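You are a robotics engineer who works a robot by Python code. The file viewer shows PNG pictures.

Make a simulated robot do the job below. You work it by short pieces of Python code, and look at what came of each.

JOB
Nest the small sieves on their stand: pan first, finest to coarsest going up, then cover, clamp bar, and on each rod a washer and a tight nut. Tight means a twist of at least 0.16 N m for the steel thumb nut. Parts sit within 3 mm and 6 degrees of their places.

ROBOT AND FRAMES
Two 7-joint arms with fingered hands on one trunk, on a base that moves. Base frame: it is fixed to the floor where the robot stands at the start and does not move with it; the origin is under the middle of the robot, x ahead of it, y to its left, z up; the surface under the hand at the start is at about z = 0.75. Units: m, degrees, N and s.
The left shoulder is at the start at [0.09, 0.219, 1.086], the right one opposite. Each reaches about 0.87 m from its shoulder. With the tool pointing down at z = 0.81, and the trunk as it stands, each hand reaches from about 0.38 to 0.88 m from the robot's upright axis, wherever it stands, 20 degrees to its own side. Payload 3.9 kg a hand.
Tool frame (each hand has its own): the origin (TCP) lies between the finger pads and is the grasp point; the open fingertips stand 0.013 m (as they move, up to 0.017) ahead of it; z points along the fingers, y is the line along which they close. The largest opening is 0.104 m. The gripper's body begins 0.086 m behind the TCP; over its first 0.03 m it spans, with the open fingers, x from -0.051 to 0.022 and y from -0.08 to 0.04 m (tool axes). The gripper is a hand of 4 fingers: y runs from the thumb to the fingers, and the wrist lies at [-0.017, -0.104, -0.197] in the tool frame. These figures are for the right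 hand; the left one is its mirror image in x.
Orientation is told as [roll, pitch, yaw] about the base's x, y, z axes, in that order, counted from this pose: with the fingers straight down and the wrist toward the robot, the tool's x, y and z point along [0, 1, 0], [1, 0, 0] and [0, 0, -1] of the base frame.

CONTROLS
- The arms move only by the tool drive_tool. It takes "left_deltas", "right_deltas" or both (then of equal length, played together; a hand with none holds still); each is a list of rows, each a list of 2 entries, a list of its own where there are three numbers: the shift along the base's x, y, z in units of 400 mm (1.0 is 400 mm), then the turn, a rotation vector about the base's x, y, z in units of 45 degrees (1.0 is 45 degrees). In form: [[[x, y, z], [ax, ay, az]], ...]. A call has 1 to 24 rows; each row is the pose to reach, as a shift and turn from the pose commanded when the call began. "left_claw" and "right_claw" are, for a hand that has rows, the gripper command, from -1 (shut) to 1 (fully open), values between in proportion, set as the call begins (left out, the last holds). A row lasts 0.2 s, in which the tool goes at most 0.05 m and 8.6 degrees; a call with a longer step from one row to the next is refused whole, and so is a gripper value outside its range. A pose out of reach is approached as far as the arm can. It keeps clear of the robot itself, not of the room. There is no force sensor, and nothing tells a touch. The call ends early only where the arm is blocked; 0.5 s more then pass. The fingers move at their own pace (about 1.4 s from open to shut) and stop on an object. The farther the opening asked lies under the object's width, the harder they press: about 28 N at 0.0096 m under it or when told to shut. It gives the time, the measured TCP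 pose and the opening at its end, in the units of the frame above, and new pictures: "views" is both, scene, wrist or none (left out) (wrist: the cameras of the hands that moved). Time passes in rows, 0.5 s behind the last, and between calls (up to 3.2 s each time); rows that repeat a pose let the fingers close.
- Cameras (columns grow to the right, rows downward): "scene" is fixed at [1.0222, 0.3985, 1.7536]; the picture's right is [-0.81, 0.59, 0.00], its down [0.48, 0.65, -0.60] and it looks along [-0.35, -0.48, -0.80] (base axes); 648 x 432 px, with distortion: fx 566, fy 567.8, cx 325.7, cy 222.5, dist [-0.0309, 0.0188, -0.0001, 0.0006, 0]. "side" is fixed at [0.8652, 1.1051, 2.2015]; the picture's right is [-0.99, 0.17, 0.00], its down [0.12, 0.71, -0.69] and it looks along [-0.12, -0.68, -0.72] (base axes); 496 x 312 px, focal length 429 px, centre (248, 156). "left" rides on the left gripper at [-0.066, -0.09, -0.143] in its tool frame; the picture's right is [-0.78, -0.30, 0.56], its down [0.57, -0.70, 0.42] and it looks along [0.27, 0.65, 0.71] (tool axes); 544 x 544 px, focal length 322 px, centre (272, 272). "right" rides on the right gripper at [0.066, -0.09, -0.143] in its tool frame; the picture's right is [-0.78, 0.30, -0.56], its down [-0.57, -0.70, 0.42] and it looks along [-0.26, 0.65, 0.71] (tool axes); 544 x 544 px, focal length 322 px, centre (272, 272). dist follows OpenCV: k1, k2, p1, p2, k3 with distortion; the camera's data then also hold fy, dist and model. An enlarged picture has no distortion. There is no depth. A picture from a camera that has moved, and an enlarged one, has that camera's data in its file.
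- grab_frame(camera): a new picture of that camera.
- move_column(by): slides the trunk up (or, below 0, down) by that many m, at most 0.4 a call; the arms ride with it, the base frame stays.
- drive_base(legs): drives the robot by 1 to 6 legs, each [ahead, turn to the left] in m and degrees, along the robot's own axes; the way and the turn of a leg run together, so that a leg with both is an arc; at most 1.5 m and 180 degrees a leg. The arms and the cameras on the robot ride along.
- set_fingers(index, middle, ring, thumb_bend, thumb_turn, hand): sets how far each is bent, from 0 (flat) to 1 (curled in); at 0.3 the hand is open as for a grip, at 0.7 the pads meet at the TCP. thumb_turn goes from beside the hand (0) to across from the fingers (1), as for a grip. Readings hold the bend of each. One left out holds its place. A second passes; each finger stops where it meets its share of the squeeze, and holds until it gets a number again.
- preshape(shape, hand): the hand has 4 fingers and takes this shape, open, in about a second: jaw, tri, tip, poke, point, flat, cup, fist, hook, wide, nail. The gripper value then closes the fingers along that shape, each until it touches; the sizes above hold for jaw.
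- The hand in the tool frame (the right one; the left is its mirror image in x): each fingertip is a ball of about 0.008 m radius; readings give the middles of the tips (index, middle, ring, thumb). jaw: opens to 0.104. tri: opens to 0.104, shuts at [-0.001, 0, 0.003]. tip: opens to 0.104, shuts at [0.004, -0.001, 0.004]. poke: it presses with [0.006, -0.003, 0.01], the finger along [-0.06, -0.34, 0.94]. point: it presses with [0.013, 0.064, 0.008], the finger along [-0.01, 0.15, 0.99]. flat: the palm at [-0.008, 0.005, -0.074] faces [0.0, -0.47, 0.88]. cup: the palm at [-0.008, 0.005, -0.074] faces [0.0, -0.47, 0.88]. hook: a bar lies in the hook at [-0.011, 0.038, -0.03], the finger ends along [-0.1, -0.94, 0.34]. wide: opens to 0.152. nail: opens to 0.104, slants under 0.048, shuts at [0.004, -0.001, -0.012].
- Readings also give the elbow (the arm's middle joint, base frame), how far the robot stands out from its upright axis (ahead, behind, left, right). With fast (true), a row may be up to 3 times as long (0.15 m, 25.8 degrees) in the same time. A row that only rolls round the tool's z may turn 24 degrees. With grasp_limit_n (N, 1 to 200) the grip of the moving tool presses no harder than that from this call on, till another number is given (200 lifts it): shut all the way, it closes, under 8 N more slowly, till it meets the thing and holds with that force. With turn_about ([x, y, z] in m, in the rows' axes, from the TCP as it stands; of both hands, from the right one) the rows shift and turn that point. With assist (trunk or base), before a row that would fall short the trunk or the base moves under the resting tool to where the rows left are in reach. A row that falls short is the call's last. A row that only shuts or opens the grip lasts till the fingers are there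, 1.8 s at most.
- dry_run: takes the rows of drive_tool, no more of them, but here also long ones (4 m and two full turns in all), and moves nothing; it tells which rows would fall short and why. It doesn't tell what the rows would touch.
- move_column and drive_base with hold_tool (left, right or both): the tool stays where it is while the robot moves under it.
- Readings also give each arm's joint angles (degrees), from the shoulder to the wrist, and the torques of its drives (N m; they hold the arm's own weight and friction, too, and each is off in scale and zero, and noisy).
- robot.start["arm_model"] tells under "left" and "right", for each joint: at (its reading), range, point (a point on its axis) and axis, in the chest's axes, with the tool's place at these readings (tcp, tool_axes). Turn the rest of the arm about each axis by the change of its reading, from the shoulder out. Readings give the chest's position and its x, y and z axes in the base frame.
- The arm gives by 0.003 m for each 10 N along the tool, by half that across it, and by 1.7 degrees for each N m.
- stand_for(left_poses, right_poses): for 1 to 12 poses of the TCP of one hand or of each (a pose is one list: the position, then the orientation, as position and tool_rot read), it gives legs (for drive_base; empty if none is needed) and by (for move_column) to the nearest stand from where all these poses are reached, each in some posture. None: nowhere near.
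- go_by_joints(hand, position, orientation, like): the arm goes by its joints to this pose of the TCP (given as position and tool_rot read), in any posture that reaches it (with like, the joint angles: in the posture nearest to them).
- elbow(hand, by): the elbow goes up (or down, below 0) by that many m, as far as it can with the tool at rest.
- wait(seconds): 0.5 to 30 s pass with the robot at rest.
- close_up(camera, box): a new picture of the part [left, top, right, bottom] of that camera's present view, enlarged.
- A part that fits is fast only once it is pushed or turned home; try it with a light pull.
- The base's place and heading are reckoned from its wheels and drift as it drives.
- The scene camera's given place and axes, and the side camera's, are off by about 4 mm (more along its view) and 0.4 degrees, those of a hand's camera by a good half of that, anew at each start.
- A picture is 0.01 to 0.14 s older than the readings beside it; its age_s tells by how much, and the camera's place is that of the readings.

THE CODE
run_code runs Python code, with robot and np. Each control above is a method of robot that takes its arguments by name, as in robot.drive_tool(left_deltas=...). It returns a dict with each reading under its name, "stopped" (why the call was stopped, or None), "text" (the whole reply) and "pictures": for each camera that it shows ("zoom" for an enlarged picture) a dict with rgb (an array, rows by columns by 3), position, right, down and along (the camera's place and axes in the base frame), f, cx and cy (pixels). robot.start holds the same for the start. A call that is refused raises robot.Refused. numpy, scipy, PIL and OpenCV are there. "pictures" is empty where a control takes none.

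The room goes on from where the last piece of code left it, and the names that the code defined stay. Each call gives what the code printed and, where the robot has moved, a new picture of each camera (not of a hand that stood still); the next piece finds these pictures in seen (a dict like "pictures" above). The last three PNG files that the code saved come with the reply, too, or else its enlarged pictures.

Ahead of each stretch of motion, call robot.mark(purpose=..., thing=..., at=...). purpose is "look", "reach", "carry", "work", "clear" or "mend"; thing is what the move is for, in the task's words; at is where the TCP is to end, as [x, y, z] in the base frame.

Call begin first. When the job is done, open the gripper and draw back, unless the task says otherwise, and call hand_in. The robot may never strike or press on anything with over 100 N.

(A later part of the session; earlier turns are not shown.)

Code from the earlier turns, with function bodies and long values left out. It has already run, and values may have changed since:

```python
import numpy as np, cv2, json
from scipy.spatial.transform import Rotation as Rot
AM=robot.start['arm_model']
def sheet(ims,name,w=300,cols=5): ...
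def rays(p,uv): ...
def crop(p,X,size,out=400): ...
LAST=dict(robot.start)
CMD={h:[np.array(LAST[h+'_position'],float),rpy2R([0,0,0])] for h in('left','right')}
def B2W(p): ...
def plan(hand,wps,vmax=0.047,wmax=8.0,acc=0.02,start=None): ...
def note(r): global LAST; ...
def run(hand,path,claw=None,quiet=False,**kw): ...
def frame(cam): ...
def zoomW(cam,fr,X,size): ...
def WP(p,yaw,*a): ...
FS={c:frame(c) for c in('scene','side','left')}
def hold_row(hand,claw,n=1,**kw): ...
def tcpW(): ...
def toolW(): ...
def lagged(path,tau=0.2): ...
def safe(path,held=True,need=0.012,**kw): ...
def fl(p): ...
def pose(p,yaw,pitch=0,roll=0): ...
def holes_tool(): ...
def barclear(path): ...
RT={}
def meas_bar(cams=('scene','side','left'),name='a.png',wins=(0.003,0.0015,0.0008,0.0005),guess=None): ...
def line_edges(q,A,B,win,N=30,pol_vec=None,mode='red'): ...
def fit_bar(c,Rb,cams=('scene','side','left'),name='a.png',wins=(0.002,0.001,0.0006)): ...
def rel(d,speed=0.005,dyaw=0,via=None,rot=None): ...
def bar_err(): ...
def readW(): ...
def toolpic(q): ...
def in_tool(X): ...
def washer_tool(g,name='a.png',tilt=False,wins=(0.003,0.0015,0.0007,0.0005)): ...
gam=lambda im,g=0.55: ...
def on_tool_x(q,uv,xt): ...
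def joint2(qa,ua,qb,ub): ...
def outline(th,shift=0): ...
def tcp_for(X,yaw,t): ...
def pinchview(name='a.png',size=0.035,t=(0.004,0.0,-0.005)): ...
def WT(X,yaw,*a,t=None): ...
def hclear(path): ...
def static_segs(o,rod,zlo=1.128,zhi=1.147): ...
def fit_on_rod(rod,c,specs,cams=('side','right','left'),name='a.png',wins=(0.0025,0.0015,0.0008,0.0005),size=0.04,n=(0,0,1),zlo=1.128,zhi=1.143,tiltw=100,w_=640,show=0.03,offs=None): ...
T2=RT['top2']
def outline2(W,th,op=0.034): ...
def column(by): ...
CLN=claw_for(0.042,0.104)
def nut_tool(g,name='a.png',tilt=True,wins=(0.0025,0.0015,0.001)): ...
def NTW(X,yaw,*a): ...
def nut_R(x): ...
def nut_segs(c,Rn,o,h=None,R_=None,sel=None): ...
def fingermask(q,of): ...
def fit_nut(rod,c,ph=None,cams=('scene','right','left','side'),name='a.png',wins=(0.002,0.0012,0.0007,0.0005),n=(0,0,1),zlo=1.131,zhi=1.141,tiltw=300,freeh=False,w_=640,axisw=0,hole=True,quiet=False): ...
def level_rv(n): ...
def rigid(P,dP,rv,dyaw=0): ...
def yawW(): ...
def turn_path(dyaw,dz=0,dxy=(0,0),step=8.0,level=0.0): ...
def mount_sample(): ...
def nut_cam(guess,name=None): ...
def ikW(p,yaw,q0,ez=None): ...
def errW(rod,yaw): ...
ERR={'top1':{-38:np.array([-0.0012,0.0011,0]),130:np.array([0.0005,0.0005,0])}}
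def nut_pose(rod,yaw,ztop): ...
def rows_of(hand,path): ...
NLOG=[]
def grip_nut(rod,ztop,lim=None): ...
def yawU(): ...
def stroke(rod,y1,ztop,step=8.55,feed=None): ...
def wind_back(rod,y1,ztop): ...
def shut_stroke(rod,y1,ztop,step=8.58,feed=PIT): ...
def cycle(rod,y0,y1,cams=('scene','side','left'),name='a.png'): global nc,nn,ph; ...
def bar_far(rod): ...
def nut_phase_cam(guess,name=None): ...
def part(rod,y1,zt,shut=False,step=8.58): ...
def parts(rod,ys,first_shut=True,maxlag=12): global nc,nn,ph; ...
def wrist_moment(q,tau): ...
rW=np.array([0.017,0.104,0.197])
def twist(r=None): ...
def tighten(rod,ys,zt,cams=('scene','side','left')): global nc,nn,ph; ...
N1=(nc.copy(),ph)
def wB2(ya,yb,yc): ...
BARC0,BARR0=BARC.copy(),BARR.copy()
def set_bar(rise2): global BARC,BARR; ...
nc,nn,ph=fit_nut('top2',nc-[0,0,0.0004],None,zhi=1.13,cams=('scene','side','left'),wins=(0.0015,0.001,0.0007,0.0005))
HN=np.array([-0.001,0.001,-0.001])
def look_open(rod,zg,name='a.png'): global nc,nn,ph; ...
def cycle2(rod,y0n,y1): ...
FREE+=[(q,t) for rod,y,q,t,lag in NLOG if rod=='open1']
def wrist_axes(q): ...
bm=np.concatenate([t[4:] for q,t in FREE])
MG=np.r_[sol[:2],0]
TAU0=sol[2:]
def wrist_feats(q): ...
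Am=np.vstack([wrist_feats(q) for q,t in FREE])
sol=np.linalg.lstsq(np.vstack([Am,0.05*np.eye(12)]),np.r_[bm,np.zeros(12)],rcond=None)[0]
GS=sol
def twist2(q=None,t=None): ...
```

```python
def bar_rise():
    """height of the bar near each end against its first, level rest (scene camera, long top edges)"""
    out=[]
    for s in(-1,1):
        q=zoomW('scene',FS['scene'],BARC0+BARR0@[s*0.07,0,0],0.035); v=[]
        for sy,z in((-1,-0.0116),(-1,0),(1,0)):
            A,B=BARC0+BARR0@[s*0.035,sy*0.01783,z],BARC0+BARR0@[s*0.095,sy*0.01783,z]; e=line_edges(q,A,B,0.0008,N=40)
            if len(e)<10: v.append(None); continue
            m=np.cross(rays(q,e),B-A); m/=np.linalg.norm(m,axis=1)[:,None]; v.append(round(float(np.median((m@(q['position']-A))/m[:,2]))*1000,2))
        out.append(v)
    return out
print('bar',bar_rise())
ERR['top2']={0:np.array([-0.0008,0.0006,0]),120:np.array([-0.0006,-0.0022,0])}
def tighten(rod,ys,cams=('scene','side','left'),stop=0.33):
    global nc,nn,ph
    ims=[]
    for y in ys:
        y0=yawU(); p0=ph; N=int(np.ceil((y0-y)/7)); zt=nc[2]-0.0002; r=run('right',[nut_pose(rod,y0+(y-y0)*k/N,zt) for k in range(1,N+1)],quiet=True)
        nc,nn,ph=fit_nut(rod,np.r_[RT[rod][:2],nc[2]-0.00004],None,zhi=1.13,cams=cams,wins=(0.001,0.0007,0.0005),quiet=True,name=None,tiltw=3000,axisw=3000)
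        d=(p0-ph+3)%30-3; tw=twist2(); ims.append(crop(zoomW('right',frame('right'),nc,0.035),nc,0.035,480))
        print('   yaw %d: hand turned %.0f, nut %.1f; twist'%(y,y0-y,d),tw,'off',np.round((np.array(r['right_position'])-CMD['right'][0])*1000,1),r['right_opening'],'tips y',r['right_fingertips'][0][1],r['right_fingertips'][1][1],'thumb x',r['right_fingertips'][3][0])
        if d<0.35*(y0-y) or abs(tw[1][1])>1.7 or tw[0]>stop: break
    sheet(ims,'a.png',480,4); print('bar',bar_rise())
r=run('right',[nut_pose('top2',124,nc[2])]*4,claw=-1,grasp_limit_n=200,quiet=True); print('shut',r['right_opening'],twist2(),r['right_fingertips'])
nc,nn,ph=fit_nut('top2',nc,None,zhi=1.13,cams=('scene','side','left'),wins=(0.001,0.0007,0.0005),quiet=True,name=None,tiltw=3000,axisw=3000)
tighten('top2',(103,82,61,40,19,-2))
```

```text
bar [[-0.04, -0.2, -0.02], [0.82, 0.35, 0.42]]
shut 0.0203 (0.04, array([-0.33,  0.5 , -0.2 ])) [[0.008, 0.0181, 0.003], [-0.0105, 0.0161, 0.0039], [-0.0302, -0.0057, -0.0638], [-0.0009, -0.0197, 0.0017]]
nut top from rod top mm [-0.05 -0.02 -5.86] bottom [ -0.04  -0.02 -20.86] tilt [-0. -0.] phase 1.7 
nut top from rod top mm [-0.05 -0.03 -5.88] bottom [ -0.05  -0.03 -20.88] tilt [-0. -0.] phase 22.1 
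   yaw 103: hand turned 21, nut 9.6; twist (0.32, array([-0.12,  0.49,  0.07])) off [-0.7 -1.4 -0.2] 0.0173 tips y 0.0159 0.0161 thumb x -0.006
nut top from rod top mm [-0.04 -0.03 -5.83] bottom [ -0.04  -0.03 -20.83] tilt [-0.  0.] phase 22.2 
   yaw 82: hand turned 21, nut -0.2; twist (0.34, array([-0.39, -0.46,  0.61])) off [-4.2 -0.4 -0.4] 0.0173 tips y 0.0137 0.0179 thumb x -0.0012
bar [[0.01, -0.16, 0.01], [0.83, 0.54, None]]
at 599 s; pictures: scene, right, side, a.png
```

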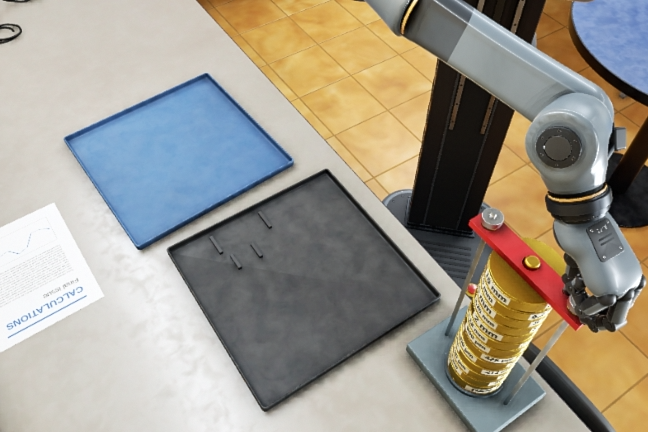

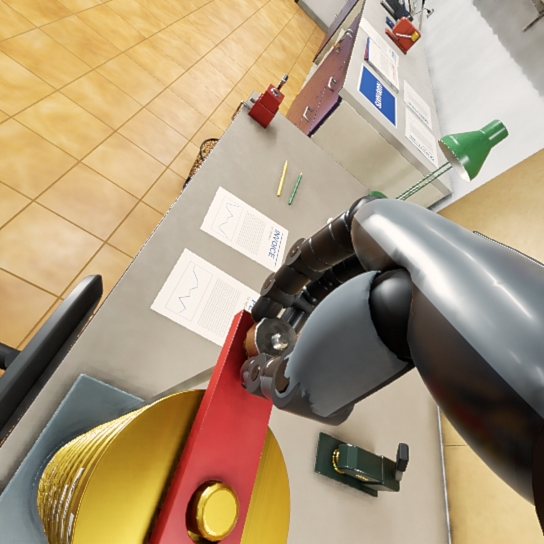

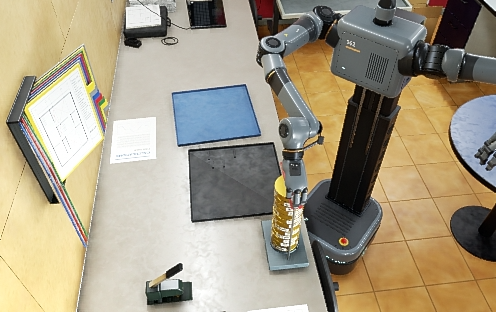

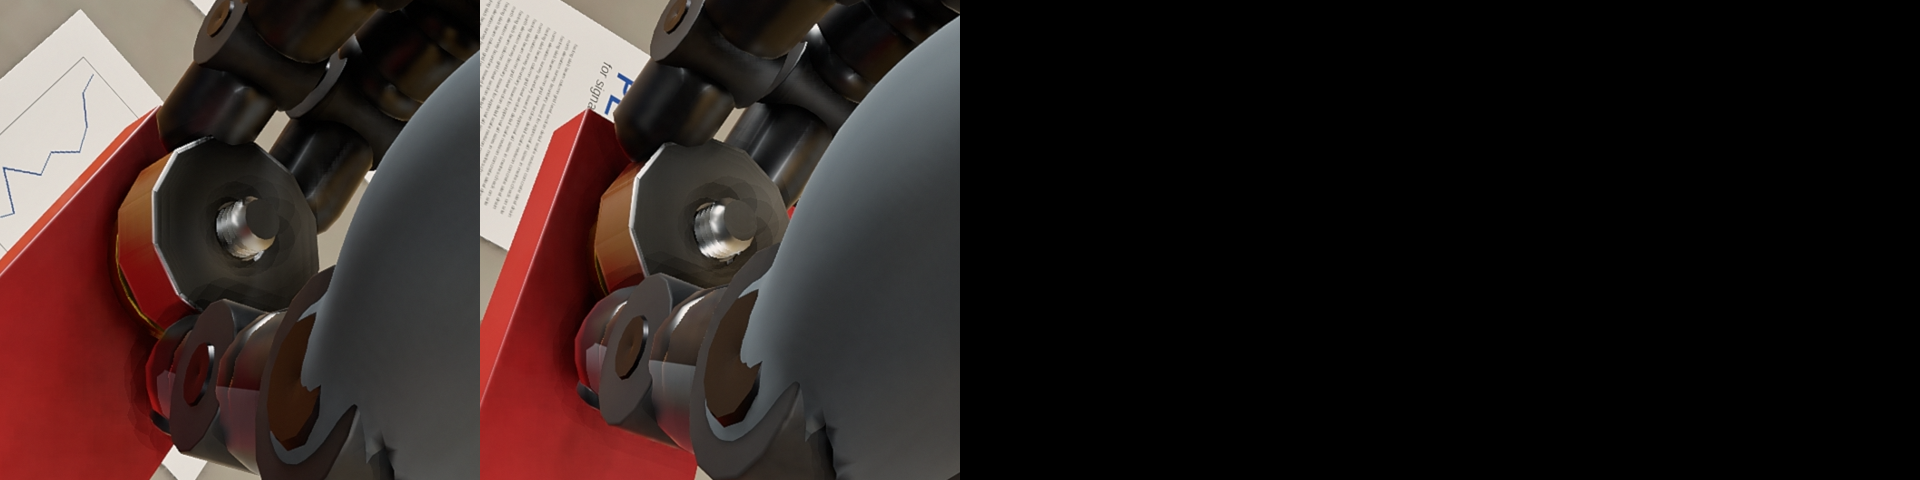

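```python
N2=(nc.copy(),ph); p=tcpW()
robot.mark(purpose='clear',thing='nut',at=fl(p+[0,0,0.035]))
r=hold_row('right',CLN,n=1,quiet=True); print(r['right_opening'],twist2()); assert r['right_opening']>0.036
ERR['top1']={-38:np.array([-0.0008,0.0008,0]),22:np.array([-0.0015,0.0002,0]),165:np.array([0.0,-0.0013,0])}
Y1=28; g=nut_pose('top1',Y1,N1[0][2])
wps=[WP(p+[0,0,0.036],80,0.015,0.02),(g[0]+[0,0,0.036],g[1],0.015),(g[0],g[1],0,0.012)]
path=plan('right',wps); safe(path,held=False,need=0.004)
def nutclear(path):
    best=9; T=np.array(LAST['right_fingertips'])[[0,1,3]]
    for p,Rm in path+lagged(path):
        for t in T:
            X=B2W(p+Rm@t)
            for c_ in(N1[0],N2[0]): best=min(best,np.hypot(max(0,np.hypot(*(X-c_)[:2])-0.0151),max(0,X[2]-c_[2]))-0.009)
    return round(best,4)
print('nut clearance',nutclear(path)); assert nutclear(path)>0.002
robot.mark(purpose='reach',thing='nut',at=[float(v) for v in g[0]])
r=run('right',path); print(twist2())
nc,nn,ph=fit_nut('top2',N2[0],N2[1],zhi=1.13,cams=('scene','side','left'),wins=(0.001,0.0007,0.0005),name='b.png',quiet=True); N2=(nc.copy(),ph)
t=look_open('top1',N1[0][2]); print(N1)
```

```text
0.0419 (0.04, array([ 0.05, -0.05,  0.06]))
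12 rows; clear (0.0099, 'top1', 10, 0) (0.0068, 'top2', 3, 0) every row is in reach
nut clearance 0.0047
t 603.8 right [0.567  0.1532 1.1437] [-0.1, -0.2, 27.3] cmd [0.5683 0.1544 1.1429] [ 0.   0.  27.5] open 0.0419 
  q [87.8, 47.8, -89.7, 114.0, 52.7, -80.9, 106.0] elbow [0.6085, -0.2313, 1.402] chest [0.1202, -0.2164, 1.3585] stopped None
(0.01, array([-0.21,  0.04,  0.01]))
nut top from rod top mm [-0.11 -0.01 -5.8 ] bottom [  0.02  -0.04 -20.8 ] tilt [-0.5  0.1] phase 22.4 
nut top from rod top mm [-0.07 -0.03 -6.24] bottom [ -0.07  -0.03 -21.24] tilt [-0. -0.] phase 21.4 
nut seen in tool mm [-1.   2.9 -1. ] true minus commanded [-3.1 -0.7  0. ] 0.25
(array([0.5632, 0.1609, 1.1439]), np.float64(0.7240852627830517))
at 604 s; pictures: scene, right, side, b.png, a.png
```

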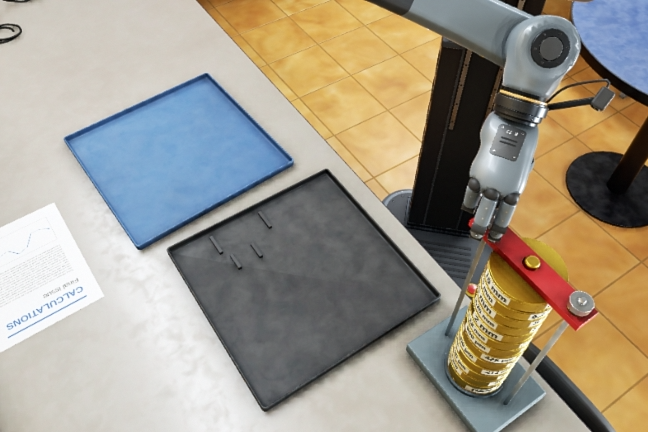

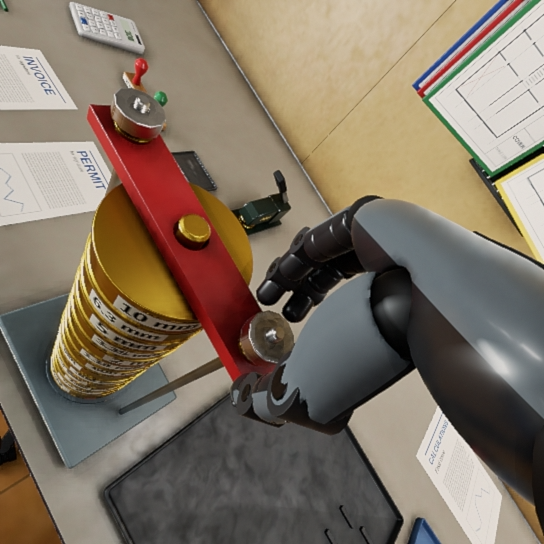

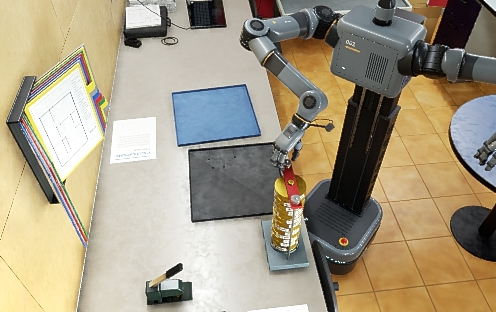

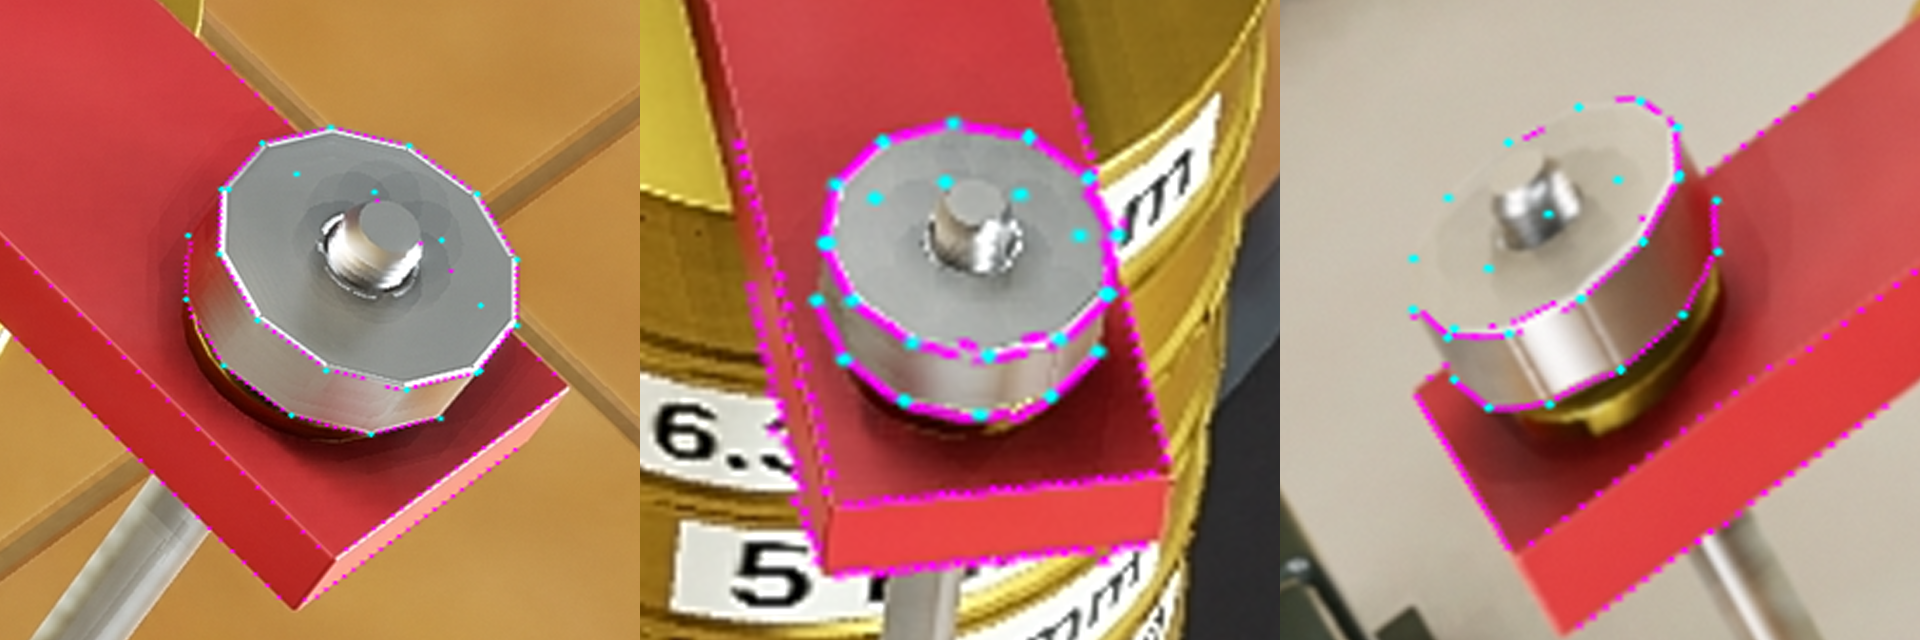

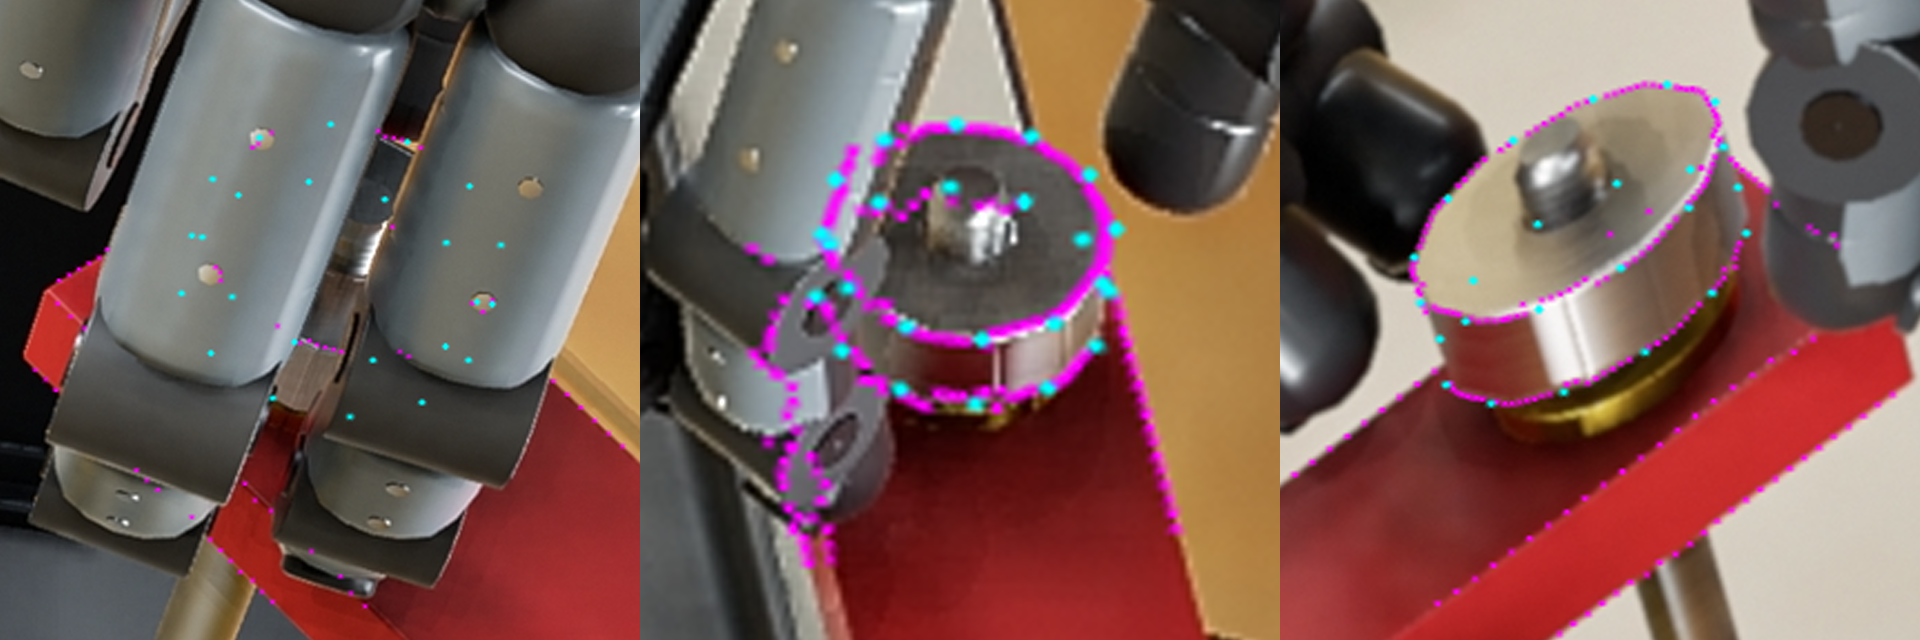

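```python
import inspect
print('ERR',ERR); print('N1',N1); print('N2',N2); print('nc',nc,'ph',ph)
print(tcpW(), yawU())
```

```text
ERR {'top1': {-38: array([-0.0008,  0.0008,  0.    ]), 22: array([-0.0015,  0.0002,  0.    ]), 165: array([ 0.    , -0.0013,  0.    ])}, 'top2': {0: array([-0.0008,  0.0006,  0.    ]), 120: array([-0.0006, -0.0022,  0.    ])}}
N1 (array([0.5632, 0.1609, 1.1439]), np.float64(0.7240852627830517))
N2 (array([0.572 , 0.3167, 1.1447]), np.float64(22.416173634301515))
nc [0.5629 0.1608 1.1439] ph 21.44173976410704
[0.563  0.1611 1.1429] 28.000000000000004
at 604 s; pictures: none, as the robot has not moved
```

```python
ph=float(N1[1]); ERR['top1'][22]=np.array([-0.0027,-0.0004,0])
print('HN',HN,'free twist',twist2())
P=nut_pose('top1',28,nc[2]); print('shift mm',np.round((P[0]-CMD['right'][0])*1000,2))
robot.mark(purpose='work',thing='nut',at=[float(v) for v in P[0]])
r=run('right',[P]*4,claw=-1,grasp_limit_n=200,quiet=True)
print('opening',r['right_opening'],'off',np.round((np.array(r['right_position'])-CMD['right'][0])*1000,1),'twist',twist2()); print(r['right_fingertips'])
p_,im=nut_phase_cam(np.r_[RT['top1'][:2],nc[2]],name='x'); print('hand cam phase',p_)
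sheet([im],'a.png',480,1)
```

```text
HN [-0.001  0.001 -0.001] free twist (0.01, array([-0.21,  0.04,  0.01]))
shift mm [ 1.16  0.56 -0.01]
opening 0.0218 off [ 0.1 -2.3  0.2] twist (0.03, array([-0.31, -0.09,  0.11]))
[[0.0079, 0.0181, 0.0036], [-0.0107, 0.0156, 0.0031], [-0.0299, -0.0073, -0.0549], [0.0, -0.0201, 0.003]]
hand cam phase 0.5455159368656992
at 605 s; pictures: scene, right, side, a.png
```

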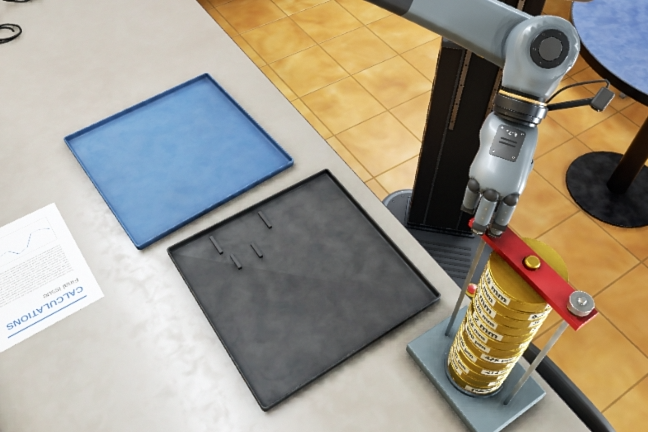

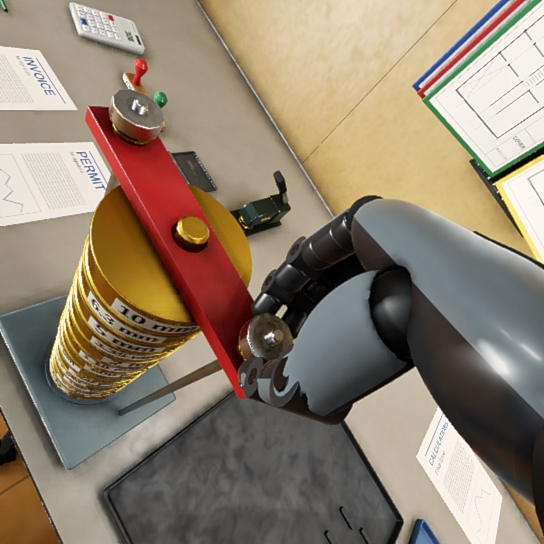

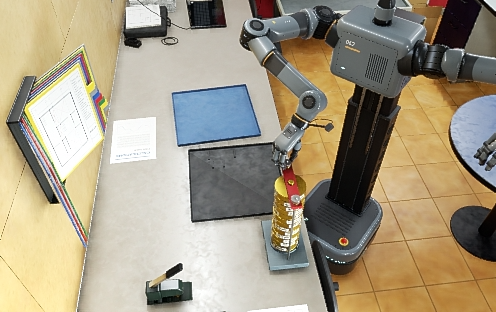

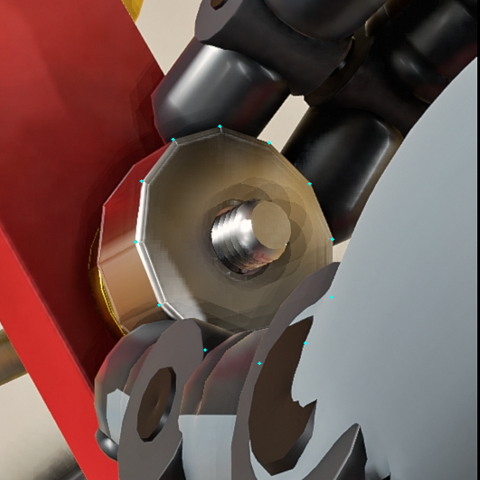

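```python
def tighten2(rod,ys,stop=0.30):
    global ph,nc
    ims=[]
    for y in ys:
        y0=yawU(); p0=ph; N=int(np.ceil((y0-y)/7)); zt=nc[2]-0.0002
        r=run('right',[nut_pose(rod,y0+(y-y0)*k/N,zt) for k in range(1,N+1)],quiet=True)
        ph,im=nut_phase_cam(np.r_[RT[rod][:2],nc[2]],name='x'); ims.append(im)
        d=(p0-ph+3)%30-3; tw=twist2(); nc=nc-[0,0,0.00125*d/360]
        print('   yaw %d: hand turned %.0f, nut %.1f (phase %.1f); twist'%(y,y0-y,d,ph),tw,'off',np.round((np.array(r['right_position'])-CMD['right'][0])*1000,1),r['right_opening'],'tips y',r['right_fingertips'][0][1],r['right_fingertips'][1][1],'thumb x',r['right_fingertips'][3][0])
        if d<0.35*(y0-y) or abs(tw[1][1])>1.7 or tw[0]>stop: break
    sheet(ims,'a.png',480,max(1,len(ims)))
ph=0.6
tighten2('top1',(10,-7,-23,-38))
print('bar',bar_rise())
```

```text
yaw 10: hand turned 18, nut 9.1 (phase 21.5); twist (0.13, array([-0.28, -0.38,  0.35])) off [-0.5 -0.7 -0.7] 0.0186 tips y 0.0172 0.0156 thumb x -0.0036
   yaw -7: hand turned 17, nut 0.2 (phase 21.3); twist (0.12, array([-0.07,  0.35, -0.06])) off [-0.6 -1.5  0.3] 0.0165 tips y 0.0172 0.0154 thumb x -0.0053
bar [[-0.14, -0.11, -0.11], [0.75, 0.51, 0.42]]
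at 607 s; pictures: scene, right, side, a.png
```

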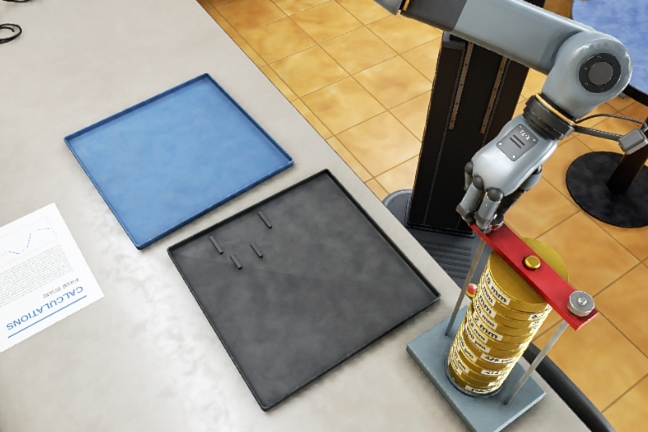

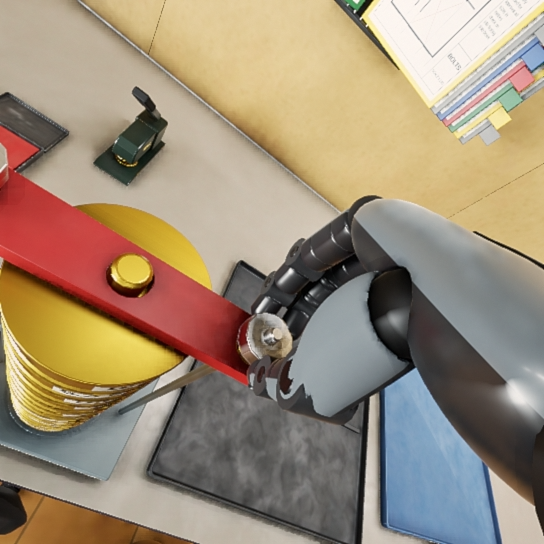

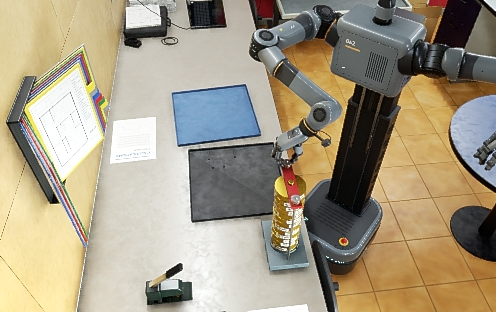

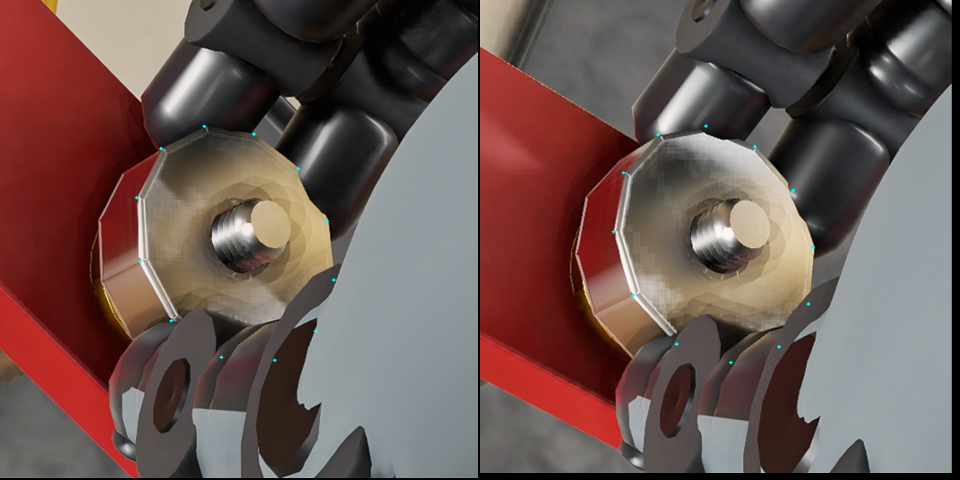

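```python
g=robot.grab_frame(camera='right'); print([k for k in g.keys()][:30])
print(len(FREE),FREE[0])
for q,t in [(f[0],f[1]) for f in FREE]:
    print(np.round(q[4:],0),t[4:],twist2(q,t))
```

```text
['stopped', 'text', 'taken', 'pictures']
16 ([39.0, 73.4, -66.1, 53.5, 141.8, -45.6, -79.4], [11.59, 13.28, 6.64, -1.45, -0.02, 0.18, -0.05])
[142. -46. -79.] [-0.02, 0.18, -0.05] (-0.06, array([-0.04, -0.08, -0.01]))
[140. -45. -78.] [0.05, -0.02, -0.04] (-0.1, array([-0.1 ,  0.12, -0.15]))
[-77.  72. 127.] [1.43, -0.37, 0.03] (0.03, array([0.03, 0.01, 0.02]))
[109. -87. 155.] [-1.06, -0.61, -0.02] (-0.05, array([-0.04,  0.04, -0.06]))
[124. -81. -76.] [-0.07, 0.11, 0.07] (0.06, array([0.01, 0.08, 0.02]))
[ 43. -87.  73.] [-1.37, 0.28, -0.01] (-0.03, array([-0.07,  0.01, -0.03]))
[ 50. -82. 108.] [-0.98, -0.11, -0.05] (-0.03, array([ 0.32, -0.06, -0.03]))
[ 56. -75.  94.] [-1.48, 0.05, 0.07] (0.04, array([-0.19,  0.08,  0.01]))
[117. -53. -32.] [-0.57, 0.69, 0.05] (0.07, array([-0.02, -0.09,  0.12]))
[118. -58. -35.] [-0.4, 0.54, 0.03] (0.03, array([ 0.  , -0.  ,  0.03]))
[-64.  13.  92.] [0.34, -0.06, -0.03] (-0.05, array([-0.28, -0.08,  0.01]))
[17.  2. 46.] [-0.34, 0.45, -0.01] (0.06, array([-0.7 , -0.62,  0.45]))
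[24. 32. 58.] [0.45, 0.39, -0.04] (-0.05, array([-0.03, -0.06, -0.01]))
[105. -66. -47.] [-0.33, 0.55, 0.05] (0.06, array([-0.02, -0.04,  0.08]))
[125. -76. -72.] [-0.09, 0.2, 0.01] (0.0, array([-0.  ,  0.01, -0.  ]))
[126. -76. -72.] [-0.09, 0.2, 0.06] (0.06, array([0.01, 0.04, 0.04]))
at 607 s; pictures: none, as the robot has not moved
```

```python
A=wrist_axes(LAST['right_joint angles']); print(np.round(A,3))
TS=[]
for i in range(8):
    r=note(robot.wait(seconds=0.5)); TS.append(r['right_joint torques']); print(r['right_joint torques'],twist2(),r['right_fingertips'][3],r['right_opening'],r['right_position'],r['right_tool_rot'])
TS=np.array(TS); print(TS.mean(0).round(3),TS.std(0).round(3)); print(twist2(LAST['right_joint angles'],list(TS.mean(0))))
print('gravity model',wrist_feats(LAST['right_joint angles'])@GS)
```

```text
[[ 0.725 -0.648  0.232]
 [ 0.672  0.592 -0.446]
 [-0.     0.602  0.799]]
[16.78, 4.56, 9.86, -0.79, -1.57, -0.01, 0.28] (0.21, array([ 0.05,  0.58, -0.1 ])) [-0.0036, -0.0193, 0.0024] 0.0165 [0.5684, 0.1532, 1.143] [-0.1, 0.1, -6.9]
[16.65, 4.13, 10.04, -0.77, -1.76, 0.26, 0.4] (0.3, array([ 0.1 ,  0.9 , -0.19])) [-0.0037, -0.0193, 0.0018] 0.0164 [0.5679, 0.1514, 1.143] [-0.1, 0.2, -6.9]
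[17.24, 4.28, 10.24, -1.08, -2.11, 0.43, 0.51] (0.34, array([-0.03,  1.25, -0.31])) [-0.002, -0.0191, 0.0018] 0.0164 [0.5676, 0.15, 1.1429] [0.0, 0.2, -6.7]
[17.52, 4.18, 10.78, -1.31, -2.21, 0.6, 0.55] (0.36, array([ 0.02,  1.43, -0.4 ])) [-0.0007, -0.0196, 0.0018] 0.0164 [0.569, 0.1494, 1.142] [-0.1, 0.2, -6.7]
[17.74, 4.22, 10.88, -1.62, -2.39, 0.73, 0.59] (0.36, array([-0.03,  1.62, -0.49])) [-0.0007, -0.0196, 0.0018] 0.0166 [0.5689, 0.1489, 1.142] [-0.1, 0.2, -6.7]
[17.73, 3.94, 10.79, -1.65, -2.47, 0.85, 0.59] (0.34, array([-0.01,  1.74, -0.58])) [0.0004, -0.0197, 0.002] 0.0162 [0.5683, 0.1494, 1.1418] [-0.1, 0.1, -6.9]
[17.93, 4.08, 10.95, -1.69, -2.51, 0.89, 0.64] (0.38, array([-0.  ,  1.81, -0.57])) [0.0004, -0.0197, 0.002] 0.0166 [0.5682, 0.1493, 1.1418] [-0.2, 0.1, -6.8]
[17.75, 3.93, 10.77, -1.78, -2.52, 0.89, 0.6] (0.34, array([-0.02,  1.79, -0.61])) [0.0004, -0.0197, 0.002] 0.0163 [0.5682, 0.1492, 1.1418] [-0.2, 0.1, -6.8]
[17.418  4.165 10.539 -1.336 -2.192  0.58   0.52 ] [0.449 0.189 0.397 0.385 0.336 0.308 0.114]
(0.33, array([ 0.01,  1.39, -0.41]))
gravity model [-1.2053 -0.4349  0.0071]
at 612 s; pictures: scene, right, side
```

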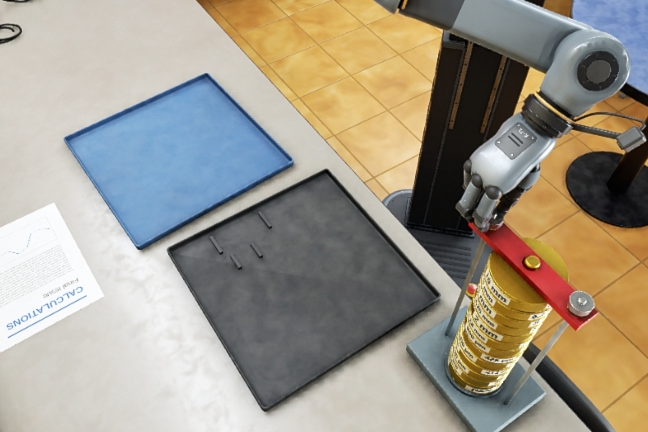

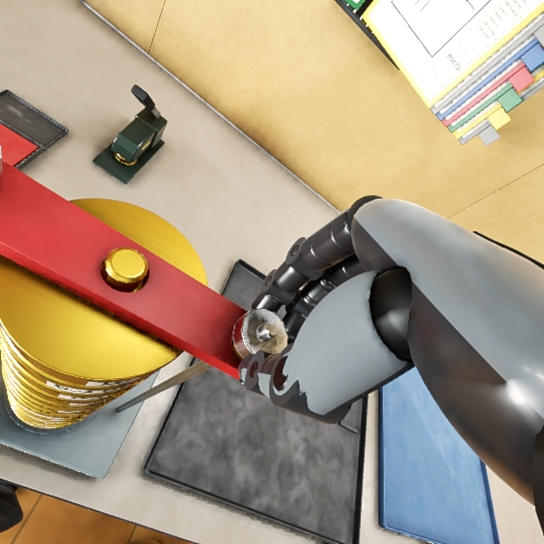

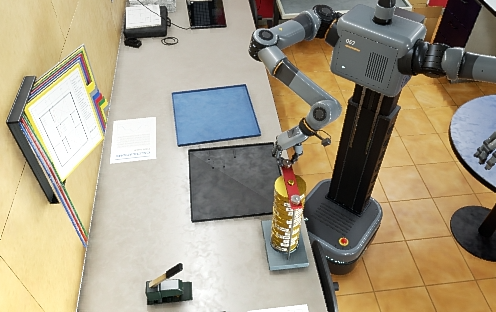

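```python
def jacT(q,ptool=np.zeros(3)):
    m=AM['right']; T=np.eye(3); t=np.zeros(3); A=[];P=[]
    for i in range(7):
        a=np.array(m['axis'][i],float); a/=np.linalg.norm(a); p=np.array(m['point'][i],float)
        A.append(T@a); P.append(T@p+t)
        R=Rot.from_rotvec(a*np.radians(q[i]-m['at'][i])).as_matrix(); t=t+T@(p-R@p); T=T@R
    Rt=T@np.array(m['tool_axes']).T; tcp=T@np.array(m['tcp'])+t; X=tcp+Rt@ptool
    return np.array([np.r_[Rt.T@np.cross(a,X-p),Rt.T@a] for a,p in zip(A,P)]),[Rt.T@(p-tcp) for p in P]
q=LAST['right_joint angles']; J,P=jacT(q); print(np.round(J,3)); print(np.round(P,3))
t0=np.array([16.61,4.08,9.2,-0.49,-1.5,-0.24,0.17]); t1=TS[-4:].mean(0)
print('diff',np.round(t1-t0,2))
for cols in ([0,1,2,5],[0,1,2,3,4,5],[0,1,2]):
    w=np.array([0.2,0.2,0.2,0.5,1,1,1.5]); x=np.linalg.lstsq(J[:,cols]*w[:,None],(t1-t0)*w,rcond=None)[0]; print(cols,np.round(x,2),np.round(J[:,cols]@x-(t1-t0),2))
c=nut_cam(np.r_[RT['top1'][:2],nc[2]])
p_,im=nut_phase_cam(np.r_[RT['top1'][:2],nc[2]],name='x'); print('phase',p_); sheet([im],'a.png',640,1)
```

```text
[[ 0.224 -0.001 -0.487 -0.634  0.716 -0.293]
 [-0.123  0.524 -0.137 -0.216  0.2    0.956]
 [ 0.214 -0.151 -0.339  0.5    0.863 -0.067]
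 [-0.098 -0.356  0.046  0.16  -0.169 -0.973]
 [-0.142 -0.109  0.14   0.726 -0.647  0.232]
 [ 0.163 -0.139  0.06   0.67   0.593 -0.446]
 [ 0.035  0.013 -0.01  -0.     0.602  0.799]]
[[-0.469 -0.239 -0.216]
 [-0.495 -0.178 -0.234]
 [-0.452 -0.103 -0.24 ]
 [-0.326  0.057 -0.247]
 [-0.226  0.009 -0.223]
 [-0.017 -0.104 -0.197]
 [-0.017 -0.071 -0.153]]
diff [ 1.18 -0.04  1.65 -1.2  -0.97  1.08  0.43]
[0, 1, 2, 5] [7.49 0.75 0.67 0.22] [ 0.11 -0.37 -0.4   0.01 -0.03 -0.02  0.01]
[0, 1, 2, 3, 4, 5] [ 6.4   1.33 -0.    0.25  0.18  0.11] [ 0.2   0.03 -0.2   0.    0.01  0.01  0.  ]
[0, 1, 2] [7.51 1.38 1.03] [ 0.01 -0.3  -0.59  0.02 -0.1   0.01 -0.17]
nut seen in tool mm [ 0.9 -2.  -1.2] true minus commanded [ 1.  -2.1  0. ] 0.39
phase 23.789086152850565
at 612 s; pictures: a.png
```

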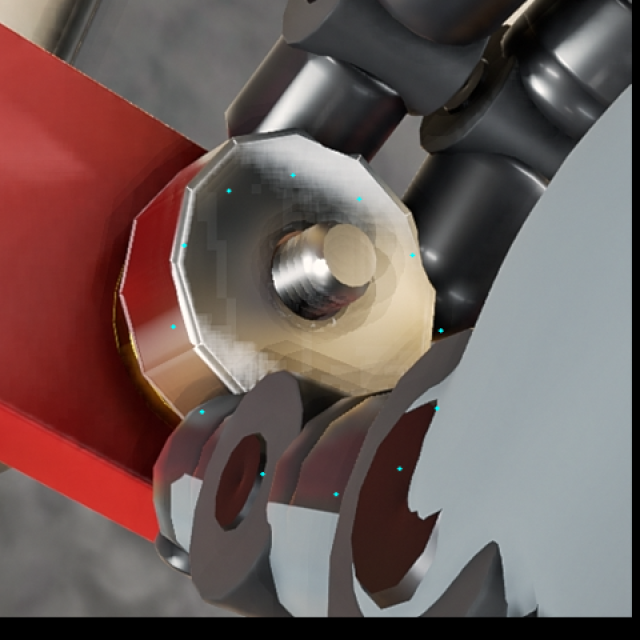

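```python
def phase_cam2(toff,name=None):
    # hand camera, seeded with the nut's offset in the tool frame
    g=tcpW()+toolW()@np.array(toff); g[2]=nc[2]
    return nut_phase_cam(g,name='x'),g
ims=[]
for toff in ([0.003,0.001,-0.001],[0.004,0.002,-0.001],[0.005,0.001,-0.001]):
    (p_,im),g=phase_cam2(toff); c=nut_cam(g); print(toff,p_); ims.append(im)
sheet(ims,'b.png',480,3)
res=fit_nut('top1',np.r_[RT['top1'][:2],nc[2]],21.3,zhi=1.13,cams=('scene','side','left'),wins=(0.001,0.0007,0.0005),name='a.png',tiltw=3000,axisw=3000)
res2=fit_nut('top2',N2[0],N2[1],zhi=1.13,cams=('scene','side','left'),wins=(0.001,0.0007,0.0005),name='c.png',tiltw=3000,axisw=3000)
print(bar_rise())
```

```text
nut seen in tool mm [ 3.5  1.4 -1.2] true minus commanded [-0.4 -0.4  0. ] 0.33
[0.003, 0.001, -0.001] 20.158418208350636
nut seen in tool mm [ 3.4  1.3 -1.2] true minus commanded [0.7 0.5 0. ] 0.34
[0.004, 0.002, -0.001] 20.295106426744045
nut seen in tool mm [ 3.4  1.3 -1.2] true minus commanded [-0.1  1.6  0. ] 0.34
[0.005, 0.001, -0.001] 20.20796632258394
nut top from rod top mm [ 0.06 -0.01 -6.59] bottom [  0.06  -0.01 -21.59] tilt [-0.  0.] phase 21.8 
     {'scene': (52, 0.11, 50, 0.04, [0.1, 0.0, -0.0]), 'side': (82, 0.2, 102, 0.27, [0.0, -0.0, -0.0]), 'left': (83, 0.04, 38, 0.11, [-0.4, -1.4, 1.0])}
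nut top from rod top mm [-0.05 -0.   -5.79] bottom [ -0.04  -0.01 -20.79] tilt [-0.  0.] phase 22.4 
     {'scene': (110, 0.13, 134, 0.05, [0.0, -0.0, -0.0]), 'side': (119, 0.12, 136, 0.13, [0.0, 0.0, -0.0]), 'left': (88, 0.08, 108, 0.14, [0.9, -1.6, -0.4])}
[[-0.16, -0.09, -0.12], [0.76, 0.51, 0.41]]
at 612 s; pictures: b.png, a.png, c.png
```

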